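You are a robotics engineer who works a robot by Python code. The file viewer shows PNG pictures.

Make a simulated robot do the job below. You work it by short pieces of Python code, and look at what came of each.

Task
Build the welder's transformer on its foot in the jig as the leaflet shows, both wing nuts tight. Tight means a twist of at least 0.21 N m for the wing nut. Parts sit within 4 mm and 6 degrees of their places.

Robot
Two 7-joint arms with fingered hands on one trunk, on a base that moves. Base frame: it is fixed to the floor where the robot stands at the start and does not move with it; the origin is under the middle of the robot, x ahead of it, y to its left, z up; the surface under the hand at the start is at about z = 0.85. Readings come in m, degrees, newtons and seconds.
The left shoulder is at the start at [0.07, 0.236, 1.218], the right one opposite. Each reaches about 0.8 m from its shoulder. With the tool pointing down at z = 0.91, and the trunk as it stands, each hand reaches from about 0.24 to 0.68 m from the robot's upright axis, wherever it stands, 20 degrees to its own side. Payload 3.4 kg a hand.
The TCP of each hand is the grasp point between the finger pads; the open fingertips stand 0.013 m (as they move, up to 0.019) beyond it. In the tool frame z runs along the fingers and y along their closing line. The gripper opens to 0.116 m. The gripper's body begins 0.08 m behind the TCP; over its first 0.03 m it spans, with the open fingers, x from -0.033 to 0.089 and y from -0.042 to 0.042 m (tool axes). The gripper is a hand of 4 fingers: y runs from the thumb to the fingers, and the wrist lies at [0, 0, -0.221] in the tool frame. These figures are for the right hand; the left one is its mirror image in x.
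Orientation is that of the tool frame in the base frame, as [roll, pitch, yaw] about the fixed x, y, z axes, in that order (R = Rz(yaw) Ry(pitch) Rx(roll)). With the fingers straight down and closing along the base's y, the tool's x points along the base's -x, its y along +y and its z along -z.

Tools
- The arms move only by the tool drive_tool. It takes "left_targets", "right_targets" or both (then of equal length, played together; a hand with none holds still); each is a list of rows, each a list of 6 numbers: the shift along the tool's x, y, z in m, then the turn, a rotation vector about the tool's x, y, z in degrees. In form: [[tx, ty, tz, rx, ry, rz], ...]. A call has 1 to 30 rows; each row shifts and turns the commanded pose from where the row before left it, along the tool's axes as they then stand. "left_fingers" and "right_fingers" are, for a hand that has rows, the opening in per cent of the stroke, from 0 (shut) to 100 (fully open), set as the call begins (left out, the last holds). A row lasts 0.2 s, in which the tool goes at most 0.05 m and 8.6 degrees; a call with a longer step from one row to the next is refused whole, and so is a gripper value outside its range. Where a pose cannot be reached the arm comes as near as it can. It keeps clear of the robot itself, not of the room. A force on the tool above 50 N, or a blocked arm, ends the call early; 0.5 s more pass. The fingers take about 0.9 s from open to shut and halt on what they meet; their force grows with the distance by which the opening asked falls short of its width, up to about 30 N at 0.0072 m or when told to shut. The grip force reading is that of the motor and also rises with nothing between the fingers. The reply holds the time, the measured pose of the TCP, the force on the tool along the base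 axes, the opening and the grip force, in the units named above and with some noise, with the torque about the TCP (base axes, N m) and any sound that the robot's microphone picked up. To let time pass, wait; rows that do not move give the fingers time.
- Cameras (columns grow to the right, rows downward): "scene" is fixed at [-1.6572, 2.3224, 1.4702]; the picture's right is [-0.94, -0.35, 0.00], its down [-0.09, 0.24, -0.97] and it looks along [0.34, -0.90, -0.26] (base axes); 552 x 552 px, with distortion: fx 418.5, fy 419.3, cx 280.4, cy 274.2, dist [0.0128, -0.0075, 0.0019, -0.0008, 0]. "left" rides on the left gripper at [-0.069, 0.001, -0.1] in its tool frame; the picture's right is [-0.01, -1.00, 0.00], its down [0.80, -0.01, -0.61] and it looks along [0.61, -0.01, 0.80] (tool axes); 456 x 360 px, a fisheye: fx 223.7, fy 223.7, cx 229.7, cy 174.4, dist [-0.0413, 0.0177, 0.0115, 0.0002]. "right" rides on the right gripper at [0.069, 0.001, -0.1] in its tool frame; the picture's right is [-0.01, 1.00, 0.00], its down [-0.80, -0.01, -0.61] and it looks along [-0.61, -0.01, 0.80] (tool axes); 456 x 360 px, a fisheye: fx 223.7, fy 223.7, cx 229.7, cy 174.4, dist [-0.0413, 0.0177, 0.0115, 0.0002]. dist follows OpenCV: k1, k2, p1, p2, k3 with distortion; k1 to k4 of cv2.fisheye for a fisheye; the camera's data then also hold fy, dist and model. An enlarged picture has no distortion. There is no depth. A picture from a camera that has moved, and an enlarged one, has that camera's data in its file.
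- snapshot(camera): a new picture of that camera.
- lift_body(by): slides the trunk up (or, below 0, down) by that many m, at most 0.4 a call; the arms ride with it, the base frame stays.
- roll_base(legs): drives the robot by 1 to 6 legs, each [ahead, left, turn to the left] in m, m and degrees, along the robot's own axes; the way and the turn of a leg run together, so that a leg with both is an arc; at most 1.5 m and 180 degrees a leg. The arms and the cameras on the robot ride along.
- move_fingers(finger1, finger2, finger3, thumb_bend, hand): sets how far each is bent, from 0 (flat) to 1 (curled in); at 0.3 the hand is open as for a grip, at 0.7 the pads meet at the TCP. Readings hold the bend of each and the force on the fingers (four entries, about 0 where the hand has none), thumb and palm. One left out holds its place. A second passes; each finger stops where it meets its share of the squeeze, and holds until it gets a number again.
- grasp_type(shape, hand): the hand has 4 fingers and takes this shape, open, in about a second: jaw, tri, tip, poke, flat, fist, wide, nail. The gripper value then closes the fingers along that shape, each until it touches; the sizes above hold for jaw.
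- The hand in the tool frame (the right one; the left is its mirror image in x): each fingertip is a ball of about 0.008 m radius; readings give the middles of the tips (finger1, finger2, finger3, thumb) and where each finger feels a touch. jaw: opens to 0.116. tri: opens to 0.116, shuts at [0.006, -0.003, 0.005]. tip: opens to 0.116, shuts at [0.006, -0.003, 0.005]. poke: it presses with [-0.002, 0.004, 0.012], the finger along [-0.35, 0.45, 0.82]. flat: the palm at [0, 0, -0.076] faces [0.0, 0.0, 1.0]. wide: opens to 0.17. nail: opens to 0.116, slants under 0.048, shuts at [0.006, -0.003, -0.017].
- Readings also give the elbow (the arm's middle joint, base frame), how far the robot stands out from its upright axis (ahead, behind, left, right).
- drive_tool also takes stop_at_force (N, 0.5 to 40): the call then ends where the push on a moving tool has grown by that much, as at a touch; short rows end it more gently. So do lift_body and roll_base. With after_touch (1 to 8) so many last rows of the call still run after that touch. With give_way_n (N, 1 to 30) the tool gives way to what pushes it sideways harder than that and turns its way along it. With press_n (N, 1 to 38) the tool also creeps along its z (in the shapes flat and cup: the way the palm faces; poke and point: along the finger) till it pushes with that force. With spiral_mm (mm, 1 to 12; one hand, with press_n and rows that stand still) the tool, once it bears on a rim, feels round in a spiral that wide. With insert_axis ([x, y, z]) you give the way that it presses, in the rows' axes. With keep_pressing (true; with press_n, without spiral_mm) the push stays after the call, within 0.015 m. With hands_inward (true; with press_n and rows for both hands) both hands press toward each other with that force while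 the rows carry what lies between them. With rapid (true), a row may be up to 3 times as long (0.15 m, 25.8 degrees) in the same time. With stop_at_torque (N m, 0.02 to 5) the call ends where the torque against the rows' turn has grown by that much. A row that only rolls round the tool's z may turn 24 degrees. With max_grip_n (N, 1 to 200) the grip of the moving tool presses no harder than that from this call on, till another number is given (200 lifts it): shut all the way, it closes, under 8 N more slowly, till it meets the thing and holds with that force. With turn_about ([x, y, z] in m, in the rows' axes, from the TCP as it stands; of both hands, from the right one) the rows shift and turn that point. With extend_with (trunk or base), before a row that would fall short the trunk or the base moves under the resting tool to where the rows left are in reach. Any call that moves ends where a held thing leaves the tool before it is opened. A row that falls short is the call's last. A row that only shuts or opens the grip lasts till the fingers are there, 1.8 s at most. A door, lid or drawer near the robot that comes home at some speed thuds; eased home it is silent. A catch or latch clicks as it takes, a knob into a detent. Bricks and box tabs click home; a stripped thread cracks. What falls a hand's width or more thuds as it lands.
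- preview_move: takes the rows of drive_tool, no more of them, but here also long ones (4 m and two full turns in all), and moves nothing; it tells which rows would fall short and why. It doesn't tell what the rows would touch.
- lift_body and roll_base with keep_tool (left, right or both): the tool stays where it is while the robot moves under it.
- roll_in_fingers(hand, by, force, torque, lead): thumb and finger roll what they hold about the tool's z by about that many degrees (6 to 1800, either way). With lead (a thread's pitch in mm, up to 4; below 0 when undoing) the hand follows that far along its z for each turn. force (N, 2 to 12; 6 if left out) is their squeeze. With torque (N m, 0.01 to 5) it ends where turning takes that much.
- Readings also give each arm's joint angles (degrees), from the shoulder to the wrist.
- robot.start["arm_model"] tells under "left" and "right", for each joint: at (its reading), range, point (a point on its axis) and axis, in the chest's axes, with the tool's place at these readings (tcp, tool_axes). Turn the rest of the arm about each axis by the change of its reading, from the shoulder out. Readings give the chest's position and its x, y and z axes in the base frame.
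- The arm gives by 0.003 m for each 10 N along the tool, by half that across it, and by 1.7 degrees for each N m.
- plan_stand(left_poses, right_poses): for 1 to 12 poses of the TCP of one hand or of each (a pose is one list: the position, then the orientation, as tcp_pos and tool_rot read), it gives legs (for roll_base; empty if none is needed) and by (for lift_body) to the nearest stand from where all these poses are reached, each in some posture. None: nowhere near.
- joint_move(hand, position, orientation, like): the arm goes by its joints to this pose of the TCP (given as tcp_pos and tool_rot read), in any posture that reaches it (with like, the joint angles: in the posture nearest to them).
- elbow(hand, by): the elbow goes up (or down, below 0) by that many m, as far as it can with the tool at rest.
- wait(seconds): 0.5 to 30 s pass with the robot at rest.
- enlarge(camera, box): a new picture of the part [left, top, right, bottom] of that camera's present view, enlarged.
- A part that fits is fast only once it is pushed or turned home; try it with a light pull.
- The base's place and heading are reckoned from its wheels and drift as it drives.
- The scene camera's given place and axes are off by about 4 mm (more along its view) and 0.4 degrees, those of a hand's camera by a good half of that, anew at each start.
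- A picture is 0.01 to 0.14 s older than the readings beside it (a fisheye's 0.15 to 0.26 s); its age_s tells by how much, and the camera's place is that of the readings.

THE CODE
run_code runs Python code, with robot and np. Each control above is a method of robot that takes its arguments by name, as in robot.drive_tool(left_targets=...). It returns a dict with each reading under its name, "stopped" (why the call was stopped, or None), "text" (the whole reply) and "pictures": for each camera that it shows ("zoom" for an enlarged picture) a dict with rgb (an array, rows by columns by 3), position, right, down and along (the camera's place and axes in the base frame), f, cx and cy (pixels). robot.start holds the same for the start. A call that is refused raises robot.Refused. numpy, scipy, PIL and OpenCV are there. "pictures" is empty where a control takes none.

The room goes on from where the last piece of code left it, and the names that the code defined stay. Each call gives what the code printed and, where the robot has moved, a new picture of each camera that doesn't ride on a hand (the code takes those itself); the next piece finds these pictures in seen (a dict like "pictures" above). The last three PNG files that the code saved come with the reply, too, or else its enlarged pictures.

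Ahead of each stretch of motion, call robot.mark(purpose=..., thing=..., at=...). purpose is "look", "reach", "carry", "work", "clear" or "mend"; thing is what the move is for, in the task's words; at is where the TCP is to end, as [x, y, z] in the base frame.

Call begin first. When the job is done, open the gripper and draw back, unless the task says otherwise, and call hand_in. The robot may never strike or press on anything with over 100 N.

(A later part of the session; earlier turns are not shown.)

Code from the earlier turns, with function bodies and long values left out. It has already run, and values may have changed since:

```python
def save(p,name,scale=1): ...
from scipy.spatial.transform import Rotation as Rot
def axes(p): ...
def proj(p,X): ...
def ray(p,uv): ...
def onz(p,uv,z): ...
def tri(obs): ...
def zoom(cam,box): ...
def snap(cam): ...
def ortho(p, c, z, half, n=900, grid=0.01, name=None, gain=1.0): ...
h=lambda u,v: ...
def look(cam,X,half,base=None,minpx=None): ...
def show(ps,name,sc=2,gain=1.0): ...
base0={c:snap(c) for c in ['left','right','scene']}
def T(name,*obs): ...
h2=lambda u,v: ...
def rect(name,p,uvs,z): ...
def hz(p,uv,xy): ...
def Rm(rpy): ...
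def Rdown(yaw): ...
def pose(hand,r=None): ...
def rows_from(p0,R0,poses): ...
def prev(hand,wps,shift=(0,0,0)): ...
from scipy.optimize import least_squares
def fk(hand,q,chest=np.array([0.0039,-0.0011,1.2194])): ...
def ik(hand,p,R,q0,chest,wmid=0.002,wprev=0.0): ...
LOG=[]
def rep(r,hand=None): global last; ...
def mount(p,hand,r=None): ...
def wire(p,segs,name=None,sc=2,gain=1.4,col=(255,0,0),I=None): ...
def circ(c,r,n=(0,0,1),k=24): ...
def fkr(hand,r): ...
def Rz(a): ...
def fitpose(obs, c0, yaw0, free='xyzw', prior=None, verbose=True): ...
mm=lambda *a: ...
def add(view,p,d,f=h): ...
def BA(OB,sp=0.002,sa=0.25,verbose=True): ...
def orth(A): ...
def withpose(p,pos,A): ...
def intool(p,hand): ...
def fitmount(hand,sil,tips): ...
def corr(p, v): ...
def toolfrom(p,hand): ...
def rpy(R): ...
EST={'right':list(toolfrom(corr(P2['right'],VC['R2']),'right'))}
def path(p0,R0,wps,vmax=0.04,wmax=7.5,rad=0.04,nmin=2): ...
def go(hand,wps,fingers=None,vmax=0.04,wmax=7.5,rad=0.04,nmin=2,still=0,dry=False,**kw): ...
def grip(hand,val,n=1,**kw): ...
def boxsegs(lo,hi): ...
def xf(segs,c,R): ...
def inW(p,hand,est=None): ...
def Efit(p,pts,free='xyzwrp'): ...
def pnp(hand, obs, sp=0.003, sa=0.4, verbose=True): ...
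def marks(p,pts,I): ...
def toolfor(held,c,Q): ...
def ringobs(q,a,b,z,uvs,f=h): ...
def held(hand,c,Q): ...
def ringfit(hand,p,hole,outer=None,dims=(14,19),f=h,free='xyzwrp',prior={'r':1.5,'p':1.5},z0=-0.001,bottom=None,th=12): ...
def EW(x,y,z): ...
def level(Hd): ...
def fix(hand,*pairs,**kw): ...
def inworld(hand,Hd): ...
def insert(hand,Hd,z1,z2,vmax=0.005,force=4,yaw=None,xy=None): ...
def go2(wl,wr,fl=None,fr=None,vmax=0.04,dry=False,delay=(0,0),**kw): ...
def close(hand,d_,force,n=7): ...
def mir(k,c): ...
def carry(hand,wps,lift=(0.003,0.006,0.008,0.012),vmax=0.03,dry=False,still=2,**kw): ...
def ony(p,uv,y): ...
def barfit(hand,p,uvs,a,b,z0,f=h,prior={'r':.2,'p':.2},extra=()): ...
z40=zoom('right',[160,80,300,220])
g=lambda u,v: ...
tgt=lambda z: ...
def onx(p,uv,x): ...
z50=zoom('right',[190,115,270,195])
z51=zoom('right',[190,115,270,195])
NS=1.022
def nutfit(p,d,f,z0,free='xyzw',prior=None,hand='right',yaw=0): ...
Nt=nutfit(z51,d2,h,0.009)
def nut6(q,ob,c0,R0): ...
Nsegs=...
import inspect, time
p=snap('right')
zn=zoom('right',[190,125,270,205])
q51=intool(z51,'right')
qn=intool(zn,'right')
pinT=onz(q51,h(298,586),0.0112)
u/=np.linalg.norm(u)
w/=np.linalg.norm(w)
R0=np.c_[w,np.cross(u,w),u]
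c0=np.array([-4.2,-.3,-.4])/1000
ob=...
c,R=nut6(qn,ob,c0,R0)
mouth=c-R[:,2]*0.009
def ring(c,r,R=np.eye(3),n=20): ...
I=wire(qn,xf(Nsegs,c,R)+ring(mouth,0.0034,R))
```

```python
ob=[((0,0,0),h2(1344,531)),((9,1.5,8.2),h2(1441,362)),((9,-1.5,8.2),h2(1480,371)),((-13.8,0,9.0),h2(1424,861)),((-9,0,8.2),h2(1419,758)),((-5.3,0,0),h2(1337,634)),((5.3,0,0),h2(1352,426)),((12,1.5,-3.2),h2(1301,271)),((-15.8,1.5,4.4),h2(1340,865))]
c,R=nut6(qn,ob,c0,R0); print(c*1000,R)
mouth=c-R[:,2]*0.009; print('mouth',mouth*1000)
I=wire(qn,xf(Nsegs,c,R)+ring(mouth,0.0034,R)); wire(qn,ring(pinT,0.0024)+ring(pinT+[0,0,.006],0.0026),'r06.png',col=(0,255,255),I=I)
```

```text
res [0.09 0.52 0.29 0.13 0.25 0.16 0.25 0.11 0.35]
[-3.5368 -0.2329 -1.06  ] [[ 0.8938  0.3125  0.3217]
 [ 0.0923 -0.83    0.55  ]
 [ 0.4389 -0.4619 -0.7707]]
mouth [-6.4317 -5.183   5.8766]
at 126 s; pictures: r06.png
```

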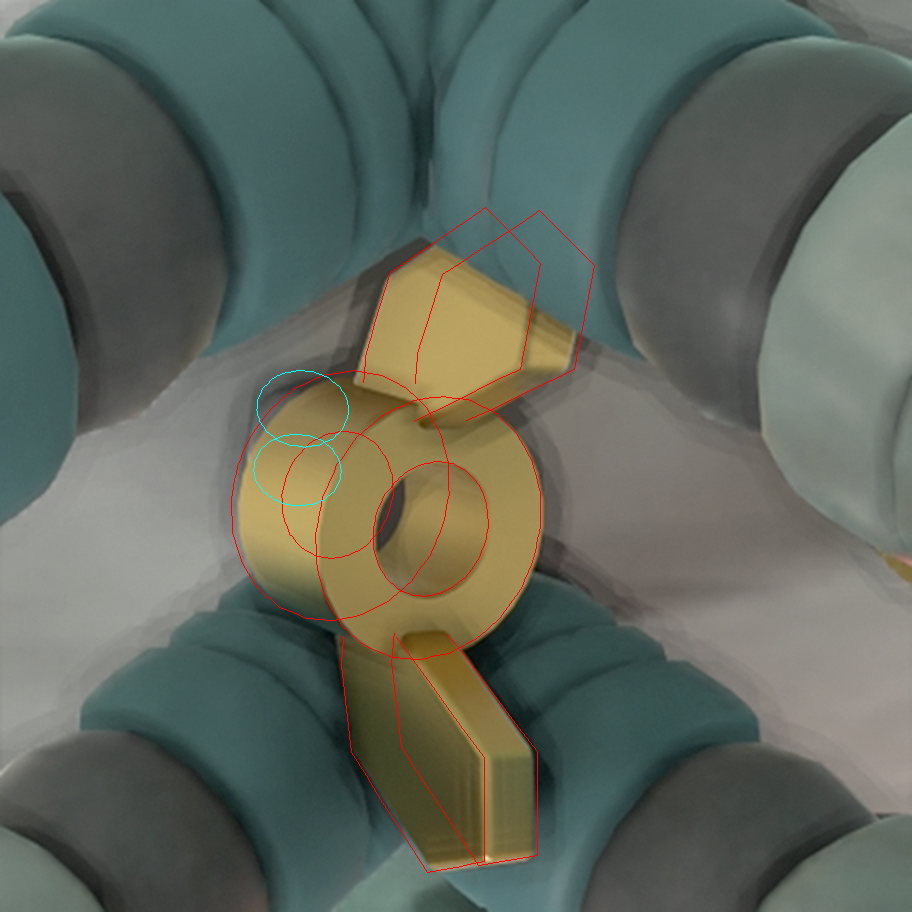

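```python
robot.mark(purpose='mend',thing='wing nut',at=[0.6235,-0.1875,0.8648])
def trows(hand,rows,fingers=None,**kw):
    p,R=EST[hand]; a={hand+'_targets':[list(map(float,r))+[0.]*(6-len(r)) for r in rows]}; a.update(kw)
    if fingers is not None: a[hand+'_fingers']=fingers
    before=pose(hand)
    r=rep(robot.drive_tool(**a),hand)
    if r['stopped'] or 'press_n' in kw or 'give_way_n' in kw or 'turn_about' in kw:
        af=pose(hand); EST[hand]=[p+af[0]-before[0],af[1]@before[1].T@R]
    else:
        for w in a[hand+'_targets']: p=p+R@np.array(w[:3]); R=R@Rot.from_rotvec(np.radians(w[3:])).as_matrix()
        EST[hand]=[p,R]
    print('  est',EST[hand][0],rpy(EST[hand][1])); return r
trows('right',[[-.0004,-.0009,.0004],[-.0004,-.0009,.0011],[0,0,.0016],[0,0,.0014],[0,0,0],[0,0,0]])
z55=zoom('right',[190,125,270,205]); p55=snap('right'); show([z55,p55],'r07.png',gain=1.3)
```

```text
t 127.7 stopped None
right [0.6216, -0.1881, 0.8664] [-179.9, -0.2, 0.6] F [0.1, 0.2, 6.4] T [0.02, 0.1, 0.02] w 0.0001 gf 11.9 ff [0.0, 0.1, 0.0, 0.1, 0.1, 0.1]
  q [72.0, 40.0, -88.9, 87.0, -103.6, 78.6, -42.5] tips [[0.019, 0.0035, 0.0037], [-0.019, 0.0024, 0.0023], [-0.0183, -0.0047, 0.0036], [0.0189, -0.0036, 0.003]]
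  > right joints allow a turn about the tool's z of: [220.0, -130.0]
  est [ 0.6227 -0.1885  0.8635] [180.   0.   1.]
at 128 s; pictures: scene, r07.png
```

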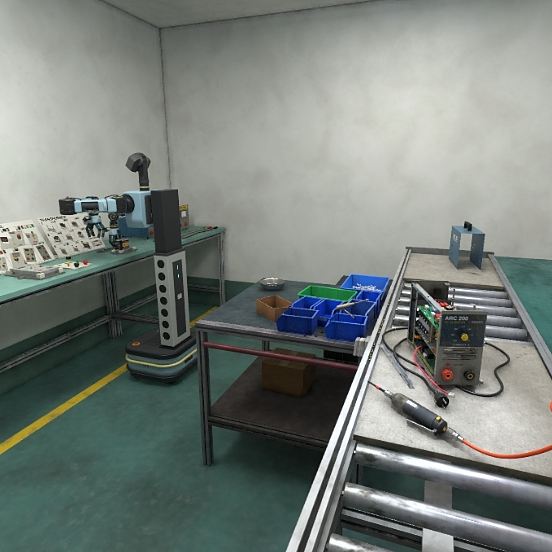

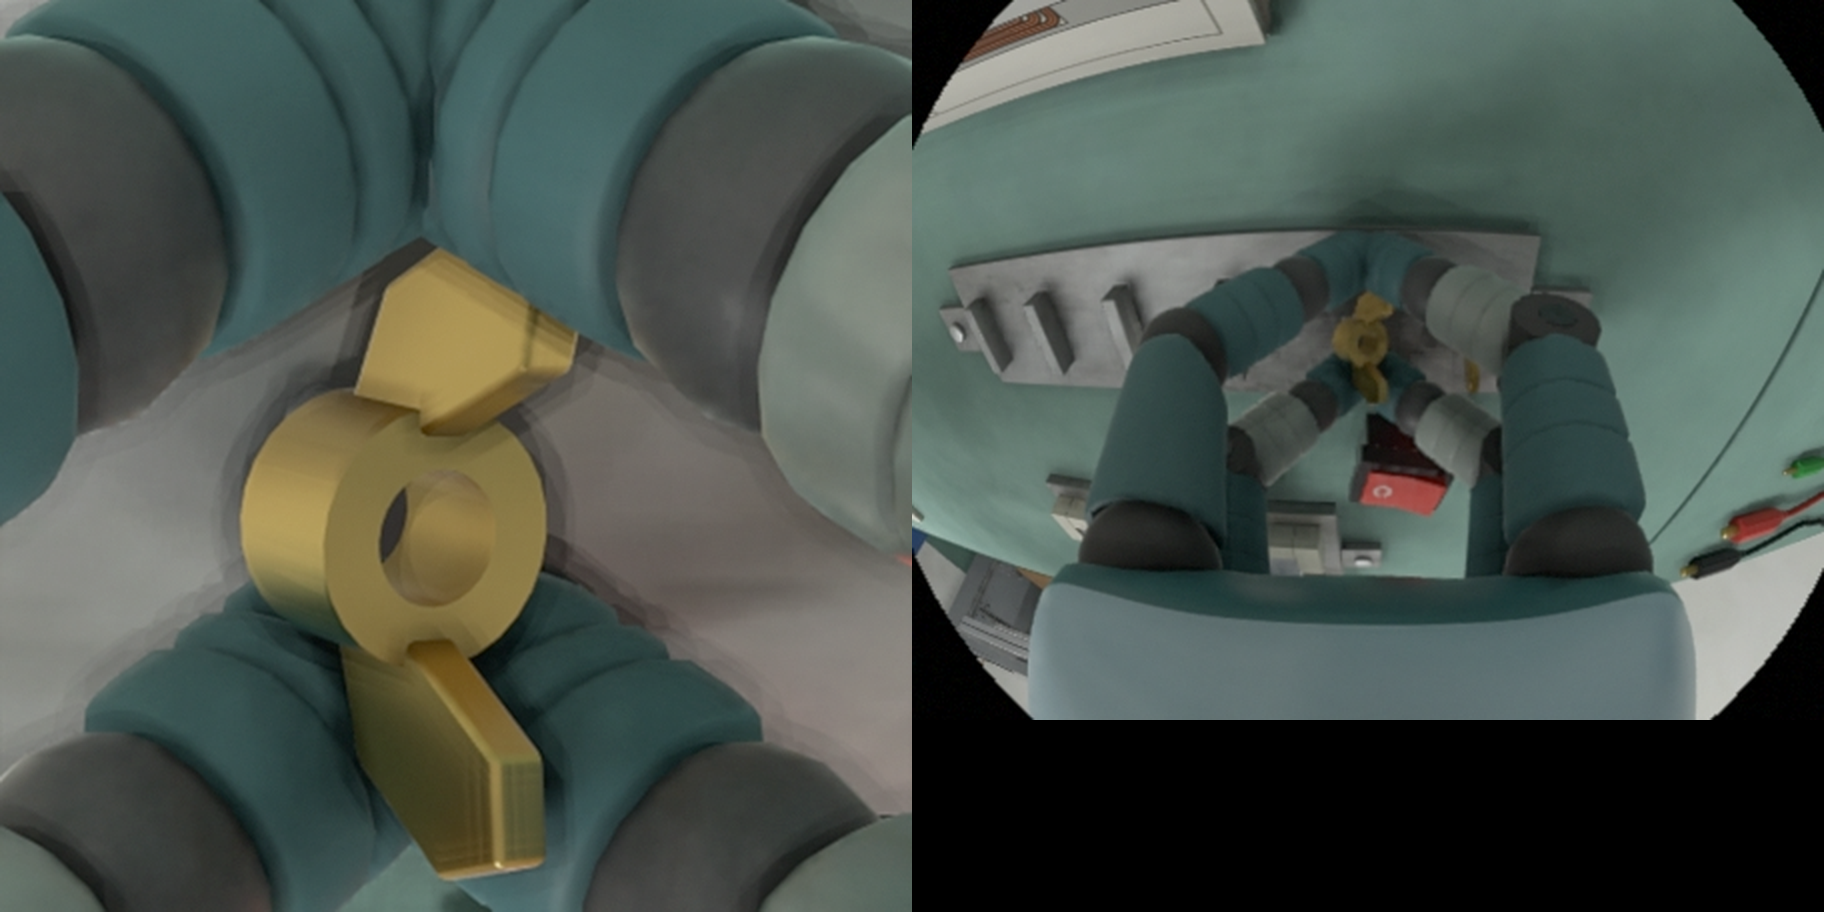

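```python
import cv2
def vo(pa,pb,est,pts,hand='right',win=15):
    ga,gb=[cv2.cvtColor(np.asarray(x['rgb']).astype('uint8'),cv2.COLOR_RGB2GRAY) for x in (pa,pb)]
    uv=np.float32([u for u,z in pts]).reshape(-1,1,2)
    ub,st,er=cv2.calcOpticalFlowPyrLK(ga,gb,uv,None,winSize=(win,win),maxLevel=1)
    qa=inW(pa,hand,est); X=[onz(qa,u,z) for u,z in pts]
    def f(x):
        qb=inW(pb,hand,[est[0]+x[:3]/1000,Rot.from_rotvec(np.radians(x[3:])).as_matrix()@est[1]])
        return np.r_[(proj(qb,np.array(X))-ub.reshape(-1,2)).ravel(),x[3:]*1.0]
    s=least_squares(f,np.zeros(6),loss='soft_l1',f_scale=.3); print('res',s.fun.round(2)); return s.x
pts=[(h(42,268),.851),(h(618,237),.851),(h(47,332),.853),(h(122,296),.8635),(h(155,370),.8635),(h(205,289),.8635),(h(347,47),.85),(h(464,490),.872),(h(448,560),.856),(h(872,470),.855),(h(812,532),.855),(h(770,572),.855),(h(552,385),.869),(h(668,292),.851)]
E0=[np.array([0.6235,-0.1903,0.868]),Rdown(1)]
print(vo(p,p55,E0,pts))
```

```text
res [-0.3   0.02  0.22  0.03  0.16 -0.01 -0.07 -0.09  0.15  0.12 -0.02 -0.12 -0.16  0.46 -0.17 -0.11 -0.05  0.06 -0.19  0.06 -0.19 -0.15  0.39  0.15 -0.04 -0.86
  5.13  0.1  -0.01 -0.09 -0.04]
[-1.2915  1.885  -1.3602 -0.0109 -0.0871 -0.0415]
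at 128 s; pictures: none, as the robot has not moved
```

```python
WP=NS*np.array([(5.3,0),(9,8.2),(13.8,9),(15.8,4.4),(12,-3.2),(6.3,-5.3)])/1000
RO,RI,HH,WT=0.0066,0.0034,0.009,0.00153
rng=np.random.default_rng(0)
def _mass():
    P=rng.uniform([-.017,-.007,-.009],[.017,.007,.0095],(300000,3)); r=np.hypot(P[:,0],P[:,1])
    ins=(r<RO)&(r>RI)&(P[:,2]<0)
    a=np.c_[abs(P[:,0]),P[:,2]]; E=np.roll(WP,-1,0)-WP
    ins|=(abs(P[:,1])<WT)&np.all((E[:,0]*(a[:,None,1]-WP[:,1])-E[:,1]*(a[:,None,0]-WP[:,0]))<=0,1)
    P=P[ins]; com=np.array([0,0,P[:,2].mean()]); Q=P-com; S=(Q**2).mean(0); return com,np.array([S[1]+S[2],S[0]+S[2],S[0]+S[1]])
COM,IG=_mass(); print(COM,np.sqrt(IG))
def sd_ring(P,ri=RI):
    r=np.hypot(P[...,0],P[...,1])+1e-12; e=P[...,:2]/r[...,None]
    a=r-(RO+ri)/2; b=P[...,2]+HH/2; da=abs(a)-(RO-ri)/2; db=abs(b)-HH/2
    oa,ob=np.maximum(da,0),np.maximum(db,0); o=np.hypot(oa,ob); out=o>0
    na=np.where(out,oa/(o+1e-12),da>db)*np.sign(a); nb=np.where(out,ob/(o+1e-12),da<=db)*np.sign(b)
    return np.where(out,o,np.maximum(da,db)),np.concatenate([e*na[...,None],nb[...,None]],-1)
def sd_wing(P,s):
    a=np.stack([s*P[...,0],P[...,2]],-1); E=np.roll(WP,-1,0)-WP; D=a[...,None,:]-WP
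    t=np.clip((D*E).sum(-1)/(E*E).sum(-1),0,1); V=D-t[...,None]*E; d2=(V*V).sum(-1); k=d2.argmin(-1)
    v=np.take_along_axis(V,k[...,None,None],-2)[...,0,:]; ins=np.all(E[:,0]*D[...,1]-E[:,1]*D[...,0]<=0,-1); v=v*(~ins)[...,None]
    y=np.sign(P[...,1])*np.maximum(abs(P[...,1])-WT,1e-9); W=np.stack([s*v[...,0],y,v[...,1]],-1); d=np.linalg.norm(W,axis=-1)+1e-12
    return d,W/d[...,None]
an=np.linspace(0,2*np.pi,12,endpoint=False); cs=np.c_[np.cos(an),np.sin(an)]
VER=np.r_[np.c_[RO*cs,-HH*np.ones(12)],np.c_[RO*cs,np.zeros(12)],[(s*x,y,z) for s in(1,-1) for y in(WT,-WT) for x,z in WP[1:5]]]
EDG=np.r_[np.c_[RI*cs,-HH*np.ones(12)],np.c_[RO*cs,-HH*np.ones(12)]]
PINP=np.r_[np.c_[.0021*cs,.006*np.ones(12)],np.c_[.0026*cs,.0055*np.ones(12)],[[0,0,.006]]]
def sim(c,R,fing,pin,mu_f,mu_m,T=.7,dt=4e-4,rb=.008,log=None):
    # world z up, floor z=0; c hub-top, R nut axes; fing(t)->(N,K,3) sphere centres; pin (N,3)
    N=len(c); x=c+R@COM; v=np.zeros((N,3)); w=np.zeros((N,3)); R=R.copy(); S=None; k=1.2e5; cd=130.
    F0=fing(0.)
    for i in range(int(T/dt)):
        F1=fing((i+1)*dt); Vf=(F1-F0)/dt; o=x-R@COM
        L=(F0-o[:,None])@R; D=[];Nn=[];Pp=[];Vo=[];Mu=[]
        for d,n in (sd_ring(L,0.),sd_wing(L,1),sd_wing(L,-1)):
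            nw=-n@R.transpose(0,2,1); D.append(rb-d);Nn.append(nw);Pp.append(F0+nw*d[...,None]);Vo.append(Vf);Mu.append(mu_f[:,None]+0*d)
        Pw=VER@R.transpose(0,2,1)+o[:,None]; D.append(-Pw[...,2]);Nn.append(0*Pw+[0,0,1]);Pp.append(Pw);Vo.append(0*Pw);Mu.append(mu_m[:,None]+0*D[-1])
        Pw=PINP+pin[:,None]; d,n=sd_ring((Pw-o[:,None])@R); D.append(-d);Nn.append(-n@R.transpose(0,2,1));Pp.append(Pw);Vo.append(0*Pw);Mu.append(mu_m[:,None]+0*d)
        Pw=EDG@R.transpose(0,2,1)+o[:,None]; Q=Pw-pin[:,None]; r=np.hypot(Q[...,0],Q[...,1])+1e-12
        dd=np.stack([r-.0026,Q[...,2]-.006,(r-.0021+Q[...,2]-.006)/2**.5],-1); j=dd.argmax(-1); nr=np.array([1,0,.7071])[j]; nz=np.array([0,1,.7071])[j]
        D.append(-dd.max(-1));Nn.append(np.concatenate([Q[...,:2]/r[...,None]*nr[...,None],nz[...,None]],-1));Pp.append(Pw);Vo.append(0*Pw);Mu.append(mu_m[:,None]+0*r)
        D,Nn,Pp,Vo,Mu=[np.concatenate(a,1) for a in (D,Nn,Pp,Vo,Mu)]
        if S is None: S=np.zeros_like(Pp)
        act=D>0; S[~act]=0; a,b=np.nonzero(act); n=Nn[a,b]; rr=Pp[a,b]-x[a]; vr=v[a]+np.cross(w[a],rr)-Vo[a,b]; vn=(vr*n).sum(-1); vt=vr-vn[:,None]*n
        sc=1/np.maximum(1,act.sum(1)/4)[a]
        fn=np.maximum(0,k*D[a,b]-cd*vn)*sc; s=S[a,b]+vt*dt; s-=n*(s*n).sum(-1)[:,None]; ft=-(k*s+.5*cd*vt)*sc[:,None]; m=np.linalg.norm(ft,axis=1)+1e-12; g=np.minimum(1,Mu[a,b]*fn/m); ft*=g[:,None]; S[a,b]=s*g[:,None]
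        f=fn[:,None]*n+ft; A=np.zeros((N,3)); M=np.zeros((N,3)); np.add.at(A,a,f); np.add.at(M,a,np.cross(rr,f))
        v+=(A+[0,0,-9.81])*dt; wl=np.einsum('nji,nj->ni',R,w); wl+=(np.einsum('nji,nj->ni',R,M)-np.cross(wl,IG*wl))/IG*dt; w=np.einsum('nij,nj->ni',R,wl)
        x+=v*dt; R=Rot.from_rotvec(w*dt).as_matrix()@R; F0=F1
        if log is not None and i%50==0: log.append((i*dt,x-R@COM,R.copy()))
    return x-R@COM,R
z55t=intool(z55,'right')
ob=[((0,0,0),h(437,538)),((9,1.5,8.2),h(529,365)),((9,-1.5,8.2),h(569,373)),((-13.8,0,9.0),h(520,866)),((-9,0,8.2),h(516,763)),((-5.3,0,0),h(431,644)),((5.3,0,0),h(444,433)),((12,1.5,-3.2),h(386,288)),((-15.8,1.5,4.4),h(441,876))]
c,R=nut6(z55t,ob,c0,R0); print(c*1000,R)
rayd=(c-z55t['position']); rayd/=np.linalg.norm(rayd)
TIP=np.array([[19,3.5,3.7],[-19,2.4,3.3],[-18.6,-4.7,3.5],[19,-3.6,3.3]])/1000
for dz in (-1,0,1,2):
    L=(TIP-(c+rayd*dz/1000))@R
    print(dz,[np.round(1000*f[0],1).tolist() for f in (sd_ring(L,0.),sd_wing(L,1),sd_wing(L,-1))])
```

```text
[ 0.      0.     -0.0018] [0.0054 0.0087 0.0081]
res [0.08 0.52 0.21 0.19 0.28 0.15 0.12 0.23 0.26]
[-4.3328 -0.024  -0.8256] [[ 0.8772  0.3145  0.3628]
 [ 0.0708 -0.8321  0.5501]
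 [ 0.4749 -0.4569 -0.7522]]
-1 [[17.3, 7.6, 5.5, 17.0], [6.8, 19.0, 18.6, 8.9], [28.8, 8.5, 7.7, 28.3]]
0 [[17.8, 7.1, 4.9, 17.5], [7.2, 18.6, 18.1, 9.2], [29.1, 7.6, 6.8, 28.6]]
1 [[18.3, 6.7, 4.4, 18.0], [7.7, 18.1, 17.7, 9.7], [29.5, 6.8, 5.9, 29.0]]
2 [[18.9, 6.2, 4.0, 18.5], [8.3, 17.6, 17.4, 10.2], [29.9, 6.1, 5.1, 29.4]]
at 128 s; pictures: none, as the robot has not moved
```

```python
Fl=np.diag([1.,-1,-1]); H0=0.0153
def spheres(C):  # C (N,4,3) world centres -> capsule samples
    sg=np.array([-1,-1,1,1.]); d=np.stack([0*sg,sg*np.sin(np.radians(40)),0*sg+np.cos(np.radians(40))],-1)
    return np.concatenate([C+d*s for s in (0,.0035,.007)],1)
N=60; t0=time.time()
res={}
for rb in (.0065,.0073):
    C=(TIP@Fl+[0,0,H0])[None]+rng.normal(0,.0005,(N,4,3)); cw=(c@Fl+[0,0,H0])[None]+rng.normal(0,.0003,(N,3)); Rw=np.repeat((Fl@R)[None],N,0)
    for it in range(400):
        L=(spheres(C)-cw[:,None])@Rw
        for d,n in (sd_ring(L,0.),sd_wing(L,1),sd_wing(L,-1)): cw-=.2*((np.maximum(rb-d,0)[...,None]*n).sum(1)[:,None]@Rw.transpose(0,2,1))[:,0]
    muf=rng.uniform(.8,1.5,N); mum=rng.uniform(.3,1,N); far=np.tile([1.,0,0],(N,1))
    c1,R1=sim(cw,Rw,lambda t:spheres(C),far,muf,mum,T=.25,rb=rb)
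    ang=np.degrees(Rot.from_matrix(R1@Rw.transpose(0,2,1)).magnitude()); dis=1000*np.linalg.norm(c1-(c@Fl+[0,0,H0]),axis=1)
    print(rb,'ang',np.sort(ang).round(0)[::4],'dis',np.sort(dis).round(1)[::4],np.median(c1-(c@Fl+[0,0,H0]),0)*1000,time.time()-t0)
    ok=(ang<8)&(dis<2.5); res[rb]=(C[ok],c1[ok],R1[ok],muf[ok],mum[ok]); print(ok.sum())
```

```text
0.0065 ang [ 0.  1.  1.  2.  3.  4.  6. 11. 14. 14. 15. 16. 18. 21. 32.] dis [1.1 1.5 1.8 1.9 2.  2.2 2.5 3.1 3.4 4.3 5.2 5.6 6.  6.3 6.8] [ 1.2932 -0.4775  0.5944] 6.4896180629730225
15
0.0073 ang [  0.   0.   2.   3.   3.   3.   5.   9.  15.  20.  22.  25.  29.  64. 131.] dis [ 2.   3.9  4.1  4.4  4.9  5.2  5.3  5.7  5.7  6.   6.5  6.7  6.9  7.9 14.3] [ 1.0729 -0.8562  3.8175] 12.653947353363037
1
at 128 s; pictures: none, as the robot has not moved
```

```python
C,c1,R1,muf,mum=res[.0065]; n0=12; C,c1,R1,muf,mum=[a[:n0] for a in (C,c1,R1,muf,mum)]
mo=c1-R1[:,:,2]*HH; print('mouth',mo.mean(0)*1000)
def trial(offs,delay=(0,0,0,0),vel=.06,T=.55,tau=.05,roll=0,lift=0,amount=.010):
    K=len(offs); rep_=lambda a:np.concatenate([a]*K)
    Q=Rot.from_euler('x',roll,degrees=True).as_matrix(); piv=np.array([0,0,H0]); up=np.array([0,0,lift])
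    pin=np.concatenate([np.c_[mo[:,:2]+np.array(o)/1000,np.zeros(n0)] for o in offs]); CC=rep_(C); sg=np.array([-1,-1,1,1.]); dl=np.array(delay)
    def fing(t):
        u=np.maximum(t-dl,0); a=np.minimum(vel*(u-tau*(1-np.exp(-u/tau))),amount); return (spheres(CC+np.stack([0*a,sg*a,0*a],-1))-piv)@Q.T+piv+up
    ce,Re=sim((rep_(c1)-piv)@Q.T+piv+up,Q@rep_(R1),fing,pin,rep_(muf),rep_(mum),T=T,rb=.0065)
    tilt=np.degrees(np.arccos(np.clip(Re[:,2,2],-1,1))); on=np.linalg.norm((ce-Re[:,:,2]*HH-pin)[:,:2],axis=1)<.002
    return ' '.join('%s:%d/%d'%(o,(tilt[i*n0:(i+1)*n0]<12).sum(),(on&(tilt<25))[i*n0:(i+1)*n0].sum()) for i,o in enumerate(offs))
offs=[(99,0),(0,0),(-1.5,0),(1.5,0),(0,1.5),(0,-1.5),(-1.5,1.5),(-3,1.5)]
t0=time.time()
print('all',trial(offs),time.time()-t0)
print('far first',trial(offs,(.2,0,0,.2),T=.7),time.time()-t0)
```

```text
mouth [-6.3648  5.7503  9.1403]
all (99, 0):0/0 (0, 0):0/0 (-1.5, 0):0/0 (1.5, 0):0/0 (0, 1.5):0/0 (0, -1.5):2/3 (-1.5, 1.5):0/0 (-3, 1.5):0/0 14.470863103866577
far first (99, 0):0/0 (0, 0):1/1 (-1.5, 0):1/1 (1.5, 0):0/0 (0, 1.5):0/0 (0, -1.5):0/0 (-1.5, 1.5):0/0 (-3, 1.5):0/0 33.77948307991028
at 128 s; pictures: none, as the robot has not moved
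```

```python
def trial2(off=(99,0),delay=(0,0,0,0),vel=.06,T=.55,tau=.05,rot=(0,0),gap=0.0005,amount=.010,pre=0.,verbose=False,nail=True):
    Q=Rot.from_euler('xy',rot,degrees=True).as_matrix(); piv=np.array([0,0,H0]); sg=np.array([-1,-1,1,1.]); dl=np.array(delay)+pre
    def raw(t):
        u=np.maximum(t-dl,0); a=np.minimum(vel*(u-tau*(1-np.exp(-u/tau))),amount); return (spheres(C+np.stack([0*a,sg*a,0*a],-1))-piv)@Q.T+piv
    low=min(raw(t)[:,:4,2].mean(0).min() for t in (0,9))-(0.0118 if nail else .008); up=np.array([0,0,gap-low])
    cc=(c1-piv)@Q.T+piv+up; RR=Q@R1; m=cc-RR[:,:,2]*HH
    pin=np.c_[m[:,:2]+np.array(off)/1000,np.zeros(n0)]; log=[]
    ce,Re=sim(cc,RR,lambda t:raw(t)+up,pin,muf,mum,T=T+pre,rb=.0065,log=log)
    if verbose:
        for t,a,b in log[::2]: print(round(t,2),(1000*(a-b[:,:,2]*HH)[0]).round(1),b[0,:,2].round(2),'|',(1000*(a-b[:,:,2]*HH)[1]).round(1),b[1,:,2].round(2))
    tilt=np.degrees(np.arccos(np.clip(Re[:,2,2],-1,1))); return 'mouth h %.1f'%(m[:,2].mean()*1000),np.sort(tilt).round(0)
print(trial2(verbose=True))
for rot in [(-20,0),(-33,0),(-20,-15),(-33,-25)]: print(rot,trial2(rot=rot))
```

```text
0.0 [-6.1  5.9 10.2] [ 0.31 -0.58  0.75] | [-5.8  5.8 10.9] [ 0.3  -0.54  0.79]
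0.04 [-6.1  6.3  9.6] [ 0.3  -0.62  0.73] | [-5.5  6.1 10.4] [ 0.26 -0.59  0.77]
0.08 [-7.1  6.7  5.5] [ 0.41 -0.67  0.62] | [-5.3  6.1  8.8] [ 0.23 -0.61  0.76]
0.12 [-6.8  7.   5.1] [ 0.36 -0.7   0.61] | [-5.5  5.8  5.7] [ 0.36 -0.67  0.65]
0.16 [-7.1  6.3  5.4] [ 0.32 -0.78  0.54] | [-4.9  5.7  5.8] [ 0.32 -0.75  0.57]
0.2 [-7.5  4.9  6. ] [ 0.29 -0.88  0.38] | [-6.2  5.6  5.1] [ 0.08 -0.78  0.62]
0.24 [-7.6  4.7  6.1] [ 0.29 -0.88  0.36] | [-7.   5.1  5.3] [-0.04 -0.83  0.56]
0.28 [-7.6  4.7  6.1] [ 0.29 -0.88  0.36] | [-6.5  4.8  5.6] [-0.09 -0.85  0.52]
0.32 [-7.6  4.7  6.1] [ 0.29 -0.88  0.36] | [-4.9  3.7  5.9] [-0.25 -0.88  0.4 ]
0.36 [-7.6  4.7  6.1] [ 0.29 -0.88  0.36] | [-4.   3.7  6.2] [-0.42 -0.85  0.33]
0.4 [-7.6  4.7  6.1] [ 0.29 -0.88  0.36] | [-4.6  3.2  6.4] [-0.55 -0.81  0.21]
0.44 [-7.6  4.7  6.1] [ 0.29 -0.88  0.36] | [-6.2  2.9  6.5] [-0.6  -0.8   0.03]
0.48 [-7.6  4.7  6.1] [ 0.29 -0.88  0.36] | [-9.4  3.6  7.8] [-0.53 -0.83 -0.15]
0.52 [-7.6  4.7  6.1] [ 0.29 -0.88  0.36] | [-11.2   5.5   6.4] [-0.48 -0.88 -0.01]
('mouth h 9.9', array([34., 37., 65., 68., 68., 68., 68., 69., 69., 69., 69., 92.]))
(-20, 0) ('mouth h 12.9', array([ 32.,  39.,  44.,  90.,  90.,  90., 103., 103., 105., 106., 106., 119.]))
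(-33, 0) ('mouth h 15.0', array([ 34.,  35.,  36.,  37.,  44.,  44.,  90.,  97., 103., 104., 105., 119.]))
(-20, -15) ('mouth h 16.1', array([ 0.,  5., 29., 32., 34., 39., 90., 90., 90., 90., 90., 90.]))
(-33, -25) ('mouth h 20.0', array([ 0., 22., 37., 42., 44., 45., 90., 90., 90., 90., 90., 91.]))
at 128 s; pictures: none, as the robot has not moved
```

```python
src=inspect.getsource(sim).replace('k=1.2e5; cd=130.','k=1.2e5; cd=380.').replace('act.sum(1)/4','act.sum(1)/2.5').replace('.5*cd*vt','.6*cd*vt')
exec(src)
SG=np.array([-1,-1,1,1.])
def ramp(t,t0,amount,vel=.06,tau=.04):
    u=np.maximum(t-t0,0); return np.sign(amount)*np.minimum(vel*(u-tau*(1-np.exp(-u/tau))),abs(amount))
def batch(cands,T=.45,verbose=False,final=None):
    # cand: rot(2), a(4) mm, push(3) mm
    K=len(cands); rp=lambda a:np.concatenate([a]*K); ex=lambda a:np.repeat(np.array(a,float),n0,0)
    Q=Rot.from_euler('xy',ex([k['rot'] for k in cands]),degrees=True).as_matrix(); A=ex([k['a'] for k in cands])/1000; PU=ex([k.get('push',(0,0,0)) for k in cands])/1000
    piv=np.array([0,0,H0]); CC=rp(C)
    def raw(t):
        a=ramp(t,0.02,A)
        if final is not None: a=a+ramp(t,final,0*A+.015)
        return (spheres(CC+np.stack([0*a,SG*a,0*a],-1))-piv)@Q.transpose(0,2,1)+piv
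    a=A; low=np.minimum(raw(0)[:,:4,2].min(1),((CC+np.stack([0*a,SG*a,0*a],-1)-piv)@Q.transpose(0,2,1)+piv)[:,:,2].min(1))-.0115; up=np.c_[0*low,0*low,-low]
    cc=np.einsum('nij,nj->ni',Q,rp(c1)-piv)+piv+up; RR=Q@rp(R1); log=[]
    ce,Re=sim(cc,RR,lambda t:raw(t)+(up+PU*np.clip((t-.4)/.4,0,1))[:,None],np.tile([1.,0,0],(K*n0,1)),rp(muf),rp(mum),T=T,rb=.0065,log=log)
    tilt=np.degrees(np.arccos(np.clip(Re[:,2,2],-1,1))).reshape(K,n0); m=(ce-Re[:,:,2]*HH).reshape(K,n0,3)
    for i,k in enumerate(cands): print(k,np.sort(tilt[i]).round(0).astype(int),'mouth',(1000*np.median(m[i],0)).round(1),'ax',np.median(Re[i*n0:(i+1)*n0,:,2],0).round(2))
    return ce,Re,log
t0=time.time()
cands=[dict(rot=r,a=a) for r in [(0,0),(-15,0)] for a in [(0,2,2,0),(0,3.5,3.5,0),(0,5,5,0),(0,7,7,0),(3,3,3,3),(4.5,4.5,4.5,4.5),(6,6,6,6),(0,0,5,0),(0,0,9,0),(0,5,0,0),(0,9,0,0),(-3,4,4,3)]]
_=batch(cands); print(time.time()-t0)
```

```text
{'rot': (0, 0), 'a': (0, 2, 2, 0)} [37 40 42 44 45 45 45 45 53 58 59 60] mouth [-6.7  6.7  7.6] ax [ 0.34 -0.61  0.71]
{'rot': (0, 0), 'a': (0, 3.5, 3.5, 0)} [35 47 48 48 53 59 61 62 62 62 63 63] mouth [-7.   7.   5.6] ax [ 0.38 -0.79  0.5 ]
{'rot': (0, 0), 'a': (0, 5, 5, 0)} [43 44 44 44 60 64 64 64 64 65 65 66] mouth [-7.1  7.2  5.8] ax [ 0.36 -0.81  0.44]
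{'rot': (0, 0), 'a': (0, 7, 7, 0)} [44 44 44 44 63 66 67 67 67 68 68 69] mouth [-7.1  6.9  5.9] ax [ 0.37 -0.83  0.4 ]
{'rot': (0, 0), 'a': (3, 3, 3, 3)} [44 59 59 59 59 60 60 60 60 60 61 61] mouth [-6.9  5.5  5.5] ax [ 0.33 -0.8   0.5 ]
{'rot': (0, 0), 'a': (4.5, 4.5, 4.5, 4.5)} [44 60 60 61 61 62 62 62 62 63 63 63] mouth [-7.   5.2  5.6] ax [ 0.33 -0.81  0.47]
{'rot': (0, 0), 'a': (6, 6, 6, 6)} [44 62 62 63 63 63 63 64 64 65 65 65] mouth [-7.1  5.   5.7] ax [ 0.33 -0.82  0.45]
{'rot': (0, 0), 'a': (0, 0, 5, 0)} [43 44 44 44 57 57 58 58 58 58 59 60] mouth [-6.9  7.6  5.4] ax [ 0.38 -0.75  0.53]
{'rot': (0, 0), 'a': (0, 0, 9, 0)} [38 39 44 44 57 57 58 58 58 58 59 60] mouth [-6.8  7.8  5.4] ax [ 0.38 -0.75  0.53]
{'rot': (0, 0), 'a': (0, 5, 0, 0)} [38 38 39 39 40 41 41 42 43 44 44 60] mouth [-6.5  6.   9.6] ax [ 0.34 -0.55  0.76]
{'rot': (0, 0), 'a': (0, 9, 0, 0)} [38 38 39 39 40 41 41 42 43 44 44 66] mouth [-6.5  6.   9.6] ax [ 0.34 -0.55  0.76]
{'rot': (0, 0), 'a': (-3, 4, 4, 3)} [40 41 41 41 42 44 44 45 46 46 60 71] mouth [-6.3 10.1  8.7] ax [ 0.33 -0.59  0.72]
{'rot': (-15, 0), 'a': (0, 2, 2, 0)} [29 32 33 34 34 35 36 37 37 37 44 44] mouth [-6.8  6.4  7.3] ax [ 0.38 -0.43  0.81]
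{'rot': (-15, 0), 'a': (0, 3.5, 3.5, 0)} [35 36 36 37 38 44 44 44 44 44 44 44] mouth [-7.2  7.6  4.4] ax [ 0.49 -0.45  0.72]
{'rot': (-15, 0), 'a': (0, 5, 5, 0)} [24 34 40 44 44 44 44 44 44 44 44 44] mouth [-7.4  7.9  4.4] ax [ 0.48 -0.49  0.72]
{'rot': (-15, 0), 'a': (0, 7, 7, 0)} [33 35 38 40 40 40 44 44 44 44 44 44] mouth [-7.3  8.1  4.2] ax [ 0.44 -0.49  0.74]
{'rot': (-15, 0), 'a': (3, 3, 3, 3)} [36 36 44 44 44 44 44 44 44 44 44 44] mouth [-7.3  6.2  4.4] ax [ 0.49 -0.48  0.72]
{'rot': (-15, 0), 'a': (4.5, 4.5, 4.5, 4.5)} [34 35 40 40 40 44 44 44 44 44 44 44] mouth [-7.5  6.3  4.4] ax [ 0.49 -0.47  0.72]
{'rot': (-15, 0), 'a': (6, 6, 6, 6)} [32 33 38 39 39 44 44 44 44 44 44 44] mouth [-7.4  6.3  4.4] ax [ 0.46 -0.47  0.72]
{'rot': (-15, 0), 'a': (0, 0, 5, 0)} [30 34 40 44 44 44 44 44 44 44 44 44] mouth [-7.4  7.8  4.4] ax [ 0.48 -0.49  0.72]
{'rot': (-15, 0), 'a': (0, 0, 9, 0)} [31 36 37 38 38 38 38 39 39 41 44 44] mouth [-7.2  9.4  3.9] ax [ 0.37 -0.51  0.79]
{'rot': (-15, 0), 'a': (0, 5, 0, 0)} [24 26 27 28 28 29 29 31 32 32 33 35] mouth [-6.3  4.6  8.6] ax [ 0.33 -0.35  0.87]
{'rot': (-15, 0), 'a': (0, 9, 0, 0)} [24 26 27 28 28 29 29 31 32 32 33 35] mouth [-6.3  4.6  8.6] ax [ 0.33 -0.35  0.87]
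{'rot': (-15, 0), 'a': (-3, 4, 4, 3)} [29 29 30 31 31 34 35 35 36 36 37 58] mouth [-6.5  8.7  7.9] ax [ 0.37 -0.42  0.82]
30.4004487991333
at 128 s; pictures: none, as the robot has not moved
```

```python
an2=np.linspace(0,2*np.pi,24,endpoint=False)+.13; cs2=np.c_[np.cos(an2),np.sin(an2)]
VER=np.r_[np.c_[RO*cs2,-HH*np.ones(24)],np.c_[RO*cs,np.zeros(12)],[(s*x,y,z) for s in(1,-1) for y in(WT,-WT) for x,z in WP[1:5]]]
PINP0,EDG0=PINP,EDG; PINP=PINP[-1:]; EDG=EDG[:1]
t0=time.time()
cands=[dict(rot=r,a=a,push=pu) for r in [(-15,0),(-15,-10),(-25,-10),(-20,-20),(-8,-10)] for a in [(0,0,9,0),(0,3,6,0)] for pu in [(0,0,0),(-5,3,0)]]
_=batch(cands,T=1.3,final=.85); print(time.time()-t0)
```

```text
{'rot': (-15, 0), 'a': (0, 0, 9, 0), 'push': (0, 0, 0)} [  0   0   0   0   0   0   0  66  91  91 113 118] mouth [-6.  13.3 -0. ] ax [ 0. -0.  1.]
{'rot': (-15, 0), 'a': (0, 0, 9, 0), 'push': (-5, 3, 0)} [  0   0   0   0   0   0   0  81  91  91 113 115] mouth [-7.8 12.2 -0. ] ax [ 0. -0.  1.]
{'rot': (-15, 0), 'a': (0, 3, 6, 0), 'push': (0, 0, 0)} [  0   0   0   0   0   0   0   0  74  91 111 111] mouth [-5.8 13.3 -0. ] ax [0. 0. 1.]
{'rot': (-15, 0), 'a': (0, 3, 6, 0), 'push': (-5, 3, 0)} [  0   0   0   0   0   0   0   0  88  91 112 118] mouth [-8.1 12.4 -0. ] ax [-0.  0.  1.]
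{'rot': (-15, -10), 'a': (0, 0, 9, 0), 'push': (0, 0, 0)} [ 0  0  0  0  0  0  0 71 72 77 91 91] mouth [-5.6 11.5 -0. ] ax [ 0. -0.  1.]
{'rot': (-15, -10), 'a': (0, 0, 9, 0), 'push': (-5, 3, 0)} [ 0  0  0  0  0  0  0 90 91 91 91 91] mouth [-6.2 10.4 -0. ] ax [ 0. -0.  1.]
{'rot': (-15, -10), 'a': (0, 3, 6, 0), 'push': (0, 0, 0)} [ 0  0  0  0  0  0  0  4 81 91 91 91] mouth [-5.4 12.  -0. ] ax [ 0. -0.  1.]
{'rot': (-15, -10), 'a': (0, 3, 6, 0), 'push': (-5, 3, 0)} [ 0  0  0  0  0  0  0  0 91 91 91 91] mouth [-7.   8.9 -0. ] ax [ 0. -0.  1.]
{'rot': (-25, -10), 'a': (0, 0, 9, 0), 'push': (0, 0, 0)} [ 0  0  0  0  0  0  0  0  0  0  0 91] mouth [-4.6 12.2 -0. ] ax [ 0. -0.  1.]
{'rot': (-25, -10), 'a': (0, 0, 9, 0), 'push': (-5, 3, 0)} [ 0  0  0  0  0  0  0  0  0  0  0 88] mouth [-5.9 11.1 -0. ] ax [ 0. -0.  1.]
{'rot': (-25, -10), 'a': (0, 3, 6, 0), 'push': (0, 0, 0)} [ 0  0  0  0  0  0  0  0  0  0 91 91] mouth [-4.3 12.4 -0. ] ax [ 0. -0.  1.]
{'rot': (-25, -10), 'a': (0, 3, 6, 0), 'push': (-5, 3, 0)} [ 0  0  0  0  0  0  0  0  0  0 88 91] mouth [-5.8 11.1 -0. ] ax [ 0. -0.  1.]
{'rot': (-20, -20), 'a': (0, 0, 9, 0), 'push': (0, 0, 0)} [ 0  0  0  0  0  0  0  0  0  0 91 91] mouth [-2.1 12.6 -0. ] ax [ 0. -0.  1.]
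{'rot': (-20, -20), 'a': (0, 0, 9, 0), 'push': (-5, 3, 0)} [ 0  0  0  0  0  0  0  0  0  0 91 91] mouth [-3.8 11.6 -0. ] ax [ 0. -0.  1.]
{'rot': (-20, -20), 'a': (0, 3, 6, 0), 'push': (0, 0, 0)} [ 0  0  0  0  0  0 12 45 76 91 91 91] mouth [-2.6 12.   0.7] ax [ 0.06 -0.    0.99]
{'rot': (-20, -20), 'a': (0, 3, 6, 0), 'push': (-5, 3, 0)} [ 0  0  0  0  0  0  0  0 45 91 91 91] mouth [-3.7 10.6 -0. ] ax [ 0. -0.  1.]
{'rot': (-8, -10), 'a': (0, 0, 9, 0), 'push': (0, 0, 0)} [ 0 72 73 74 74 74 75 75 76 76 76 76] mouth [-7.1  4.4  6.3] ax [ 0.36 -0.88  0.27]
{'rot': (-8, -10), 'a': (0, 0, 9, 0), 'push': (-5, 3, 0)} [ 0 91 91 91 91 91 91 91 91 91 91 91] mouth [-12.9   0.    6.5] ax [ 0.4  -0.9  -0.02]
{'rot': (-8, -10), 'a': (0, 3, 6, 0), 'push': (0, 0, 0)} [74 75 77 77 77 78 80 81 85 86 87 87] mouth [-7.   3.5  6.4] ax [ 0.33 -0.94  0.19]
{'rot': (-8, -10), 'a': (0, 3, 6, 0), 'push': (-5, 3, 0)} [91 91 91 91 91 91 91 91 91 91 91 91] mouth [-12.3  -0.2   6.5] ax [ 0.42 -0.91 -0.02]
65.44278693199158
at 128 s; pictures: none, as the robot has not moved
```

```python
t0=time.time()
cands=[dict(rot=r,a=a) for r in [(-25,-15),(-30,-5),(-30,-12),(-30,-20),(-36,-12),(-36,-20)] for a in [(0,0,9,0),(0,0,5,0),(0,0,6,6)]]
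_=batch(cands,T=1.0,final=.5); print(time.time()-t0)
_=batch([dict(rot=r,a=(0,0,0,0)) for r in [(-25,-15),(-30,-5),(-30,-12),(-30,-20),(-36,-12),(-36,-20)]],T=.4)
_=batch([dict(rot=r,a=(0,0,9,0)) for r in [(-25,-15),(-30,-5),(-30,-12),(-30,-20),(-36,-12),(-36,-20)]],T=.5)
```

```text
{'rot': (-25, -15), 'a': (0, 0, 9, 0)} [ 0  0  0  0  0  0  0  0  0  0  0 91] mouth [-3.3 13.1 -0. ] ax [0. 0. 1.]
{'rot': (-25, -15), 'a': (0, 0, 5, 0)} [ 0  0  0  0  0  0  0  0  0  0  3 69] mouth [-3.  12.7 -0. ] ax [ 0. -0.  1.]
{'rot': (-25, -15), 'a': (0, 0, 6, 6)} [ 0  0  0  0  0  0  0  0  0  0  0 77] mouth [-3. 13. -0.] ax [0. 0. 1.]
{'rot': (-30, -5), 'a': (0, 0, 9, 0)} [  0   0   0   0   0   0   0   0  91  91  91 103] mouth [-5.5 11.8 -0. ] ax [0. 0. 1.]
{'rot': (-30, -5), 'a': (0, 0, 5, 0)} [0 0 0 0 0 0 0 0 0 0 0 0] mouth [-5.5 11.8 -0. ] ax [ 0. -0.  1.]
{'rot': (-30, -5), 'a': (0, 0, 6, 6)} [  0   0   0   0   0   0   0   0   0   0   0 100] mouth [-5.5 11.3 -0. ] ax [0. 0. 1.]
{'rot': (-30, -12), 'a': (0, 0, 9, 0)} [ 0  0  0  0  0  0  0  0  0  0 91 91] mouth [-3.6 11.8 -0. ] ax [0. 0. 1.]
{'rot': (-30, -12), 'a': (0, 0, 5, 0)} [ 0  0  0  0  0  0  0  0  0  0  0 67] mouth [-3.4 12.1 -0. ] ax [0. 0. 1.]
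{'rot': (-30, -12), 'a': (0, 0, 6, 6)} [ 0  0  0  0  0  0  0  0  0  0  0 91] mouth [-3.8 11.8 -0. ] ax [0. 0. 1.]
{'rot': (-30, -20), 'a': (0, 0, 9, 0)} [ 0  0  0  0  0  0  0  0  0  0  0 91] mouth [-1.5 12.2 -0. ] ax [0. 0. 1.]
{'rot': (-30, -20), 'a': (0, 0, 5, 0)} [ 0  0  0  0  0  0  0  0  0  0  0 72] mouth [-1.1 11.8 -0. ] ax [0. 0. 1.]
{'rot': (-30, -20), 'a': (0, 0, 6, 6)} [  0   0   0   0   0   0   0   0   0   0   0 118] mouth [-1.1 12.9 -0. ] ax [0. 0. 1.]
{'rot': (-36, -12), 'a': (0, 0, 9, 0)} [ 0  0  0  0  0  0  0  0  0  0 91 91] mouth [-3.3  9.8 -0. ] ax [0. 0. 1.]
{'rot': (-36, -12), 'a': (0, 0, 5, 0)} [ 0  0  0  0  0  0  0  0  0  0 91 91] mouth [-2.9 11.  -0. ] ax [0. 0. 1.]
{'rot': (-36, -12), 'a': (0, 0, 6, 6)} [  0   0   0   0   0   0   0  91  91 118 118 118] mouth [-2.6 12.2 -0. ] ax [0. 0. 1.]
{'rot': (-36, -20), 'a': (0, 0, 9, 0)} [ 0  0  0  0  0  0  0  0  0  0 91 91] mouth [-0.4 10.8 -0. ] ax [0. 0. 1.]
{'rot': (-36, -20), 'a': (0, 0, 5, 0)} [ 0  0  0  0  0  0  0  0  0  0  0 91] mouth [-0.4 10.8 -0. ] ax [0. 0. 1.]
{'rot': (-36, -20), 'a': (0, 0, 6, 6)} [  0   0   0   0   0   0   0  91 118 118 118 118] mouth [-0.  12.5 -0. ] ax [0. 0. 1.]
49.59715461730957
{'rot': (-25, -15), 'a': (0, 0, 0, 0)} [ 6 10 10 10 11 11 12 13 14 15 16 19] mouth [-3.9  3.4 11.8] ax [ 0.09 -0.18  0.98]
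{'rot': (-30, -5), 'a': (0, 0, 0, 0)} [13 14 14 15 16 16 17 18 19 19 20 21] mouth [-5.6  2.8  9.8] ax [ 0.26 -0.13  0.96]
{'rot': (-30, -12), 'a': (0, 0, 0, 0)} [ 7  7  8  8  9 10 10 10 13 14 14 17] mouth [-4.4  2.8 11.3] ax [ 0.14 -0.09  0.98]
{'rot': (-30, -20), 'a': (0, 0, 0, 0)} [ 1  4  4  5  5  5  6  7  8  9 10 14] mouth [-3.   2.7 13. ] ax [ 0.   -0.09  1.  ]
{'rot': (-36, -12), 'a': (0, 0, 0, 0)} [ 5  7  7  7  8  8  8  9  9 11 12 14] mouth [-4.4  1.9 11.3] ax [0.14 0.   0.99]
{'rot': (-36, -20), 'a': (0, 0, 0, 0)} [ 0  1  1  2  2  2  3  3  4  5  5 10] mouth [-2.9  1.8 13.1] ax [-0.  0.  1.]
{'rot': (-25, -15), 'a': (0, 0, 9, 0)} [ 5  9 18 22 30 31 32 33 33 33 36 91] mouth [-4.7 10.2  3.4] ax [ 0.41 -0.2   0.85]
{'rot': (-30, -5), 'a': (0, 0, 9, 0)} [31 34 34 35 36 36 37 37 91 91 91 96] mouth [-6.7  9.1  3.9] ax [ 0.58 -0.14  0.8 ]
{'rot': (-30, -12), 'a': (0, 0, 9, 0)} [16 29 30 33 33 33 34 36 37 37 91 91] mouth [-5.2  9.5  3.6] ax [ 0.51 -0.18  0.83]
{'rot': (-30, -20), 'a': (0, 0, 9, 0)} [ 0  3 11 13 17 28 31 32 32 33 34 91] mouth [-2.8  8.8  3.2] ax [ 0.35 -0.17  0.87]
{'rot': (-36, -12), 'a': (0, 0, 9, 0)} [ 1 30 30 30 31 34 35 36 36 38 85 91] mouth [-4.8  8.4  3.6] ax [ 0.47 -0.28  0.83]
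{'rot': (-36, -20), 'a': (0, 0, 9, 0)} [ 0  1  3 23 29 34 34 34 35 35 91 91] mouth [-2.1  8.1  3.6] ax [ 0.46 -0.22  0.83]
at 128 s; pictures: none, as the robot has not moved
```

```python
Qt=Rot.from_euler('xy',(-29,-13),degrees=True); R_a=EST['right'][1]
Rt=Qt.as_matrix()@R_a; Rmid=Rot.from_rotvec(Qt.as_rotvec()*.3).as_matrix()@R_a
p0=EST['right'][0]; ps=[(p0+[0,0,z],R_a) for z in np.cumsum([.003,.003,.005,.007])]
ps+=path(ps[-1][0],R_a,[((0.620,-0.205,0.897),R_a,.015),((0.608,-0.25,0.899),Rmid,.03),((0.590,-0.305,0.893),Rt,.02),((0.590,-0.307,0.877),Rt)],vmax=.012,wmax=3.5)
rows=rows_from(p0,R_a,ps)+[[0.]*6]*2
print(len(rows),robot.preview_move(right_targets=rows)['text'].split('\n')[0]); print(np.array([np.r_[a,rpy(b)] for a,b in ps]))
```

```text
21 every row is in reach
[[  0.6227  -0.1885   0.8665 180.       0.       1.    ]
 [  0.6227  -0.1885   0.8695 180.       0.       1.    ]
 [  0.6227  -0.1885   0.8745 180.       0.       1.    ]
 [  0.6227  -0.1885   0.8815 180.       0.       1.    ]
 [  0.6219  -0.1932   0.8859 180.       0.       1.    ]
 [  0.6203  -0.2024   0.8933 180.       0.       1.    ]
 [  0.6177  -0.2133   0.897  178.54    -0.61     0.84  ]
 [  0.6147  -0.2247   0.8979 176.18    -1.62     0.62  ]
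 [  0.6116  -0.2362   0.8982 174.      -2.55     0.45  ]
 [  0.6083  -0.2476   0.8981 171.94    -3.44     0.33  ]
 [  0.6055  -0.2572   0.8977 168.92    -4.75     0.2   ]
 [  0.6029  -0.2653   0.8971 165.75    -6.13     0.14  ]
 [  0.6003  -0.2736   0.8964 162.58    -7.51     0.16  ]
 [  0.5975  -0.2821   0.8955 159.39    -8.89     0.26  ]
 [  0.5948  -0.2903   0.8945 156.19   -10.26     0.43  ]
 [  0.5928  -0.2964   0.8931 152.97   -11.62     0.68  ]
 [  0.5908  -0.3029   0.8901 150.8    -12.51     0.9   ]
 [  0.59    -0.3064   0.8817 150.8    -12.51     0.9   ]
 [  0.59    -0.307    0.877  150.8    -12.51     0.9   ]]
at 128 s; pictures: scene
```

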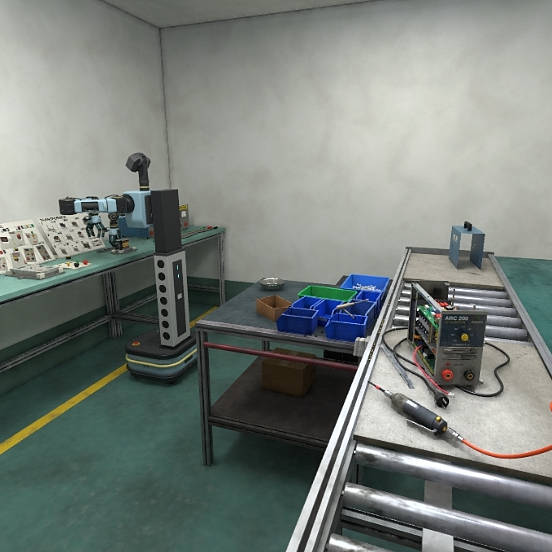

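```python
robot.mark(purpose='mend',thing='wing nut',at=[0.590,-0.307,0.872])
trows('right',rows)
z56=zoom('right',[190,125,270,205]); p56=snap('right'); s56=look('scene',[0.59,-0.307,0.865],0.06,base0['scene']); show([z56,p56],'r08.png',gain=1.3); show([s56],'r09.png',gain=1.3)
```

```text
t 132.0 stopped None
right [0.5906, -0.3068, 0.8772] [151.1, -12.5, 0.9] F [-0.9, 0.6, 0.6] T [-0.02, 0.01, -0.02] w 0.0001 gf 11.9 ff [0.0, 0.0, 0.1, 0.0, 0.0, 0.1]
  q [74.5, 50.7, -99.6, 105.8, -131.0, 91.8, -25.6] tips [[0.019, 0.0035, 0.0037], [-0.0191, 0.0022, 0.002], [-0.019, -0.0044, 0.0042], [0.0189, -0.0036, 0.003]]
  > right joints allow a turn about the tool's z of: [220.0, -160.0]
  est [ 0.59  -0.307  0.877] [150.8  -12.51   0.9 ]
at 132 s; pictures: scene, r08.png, r09.png
```

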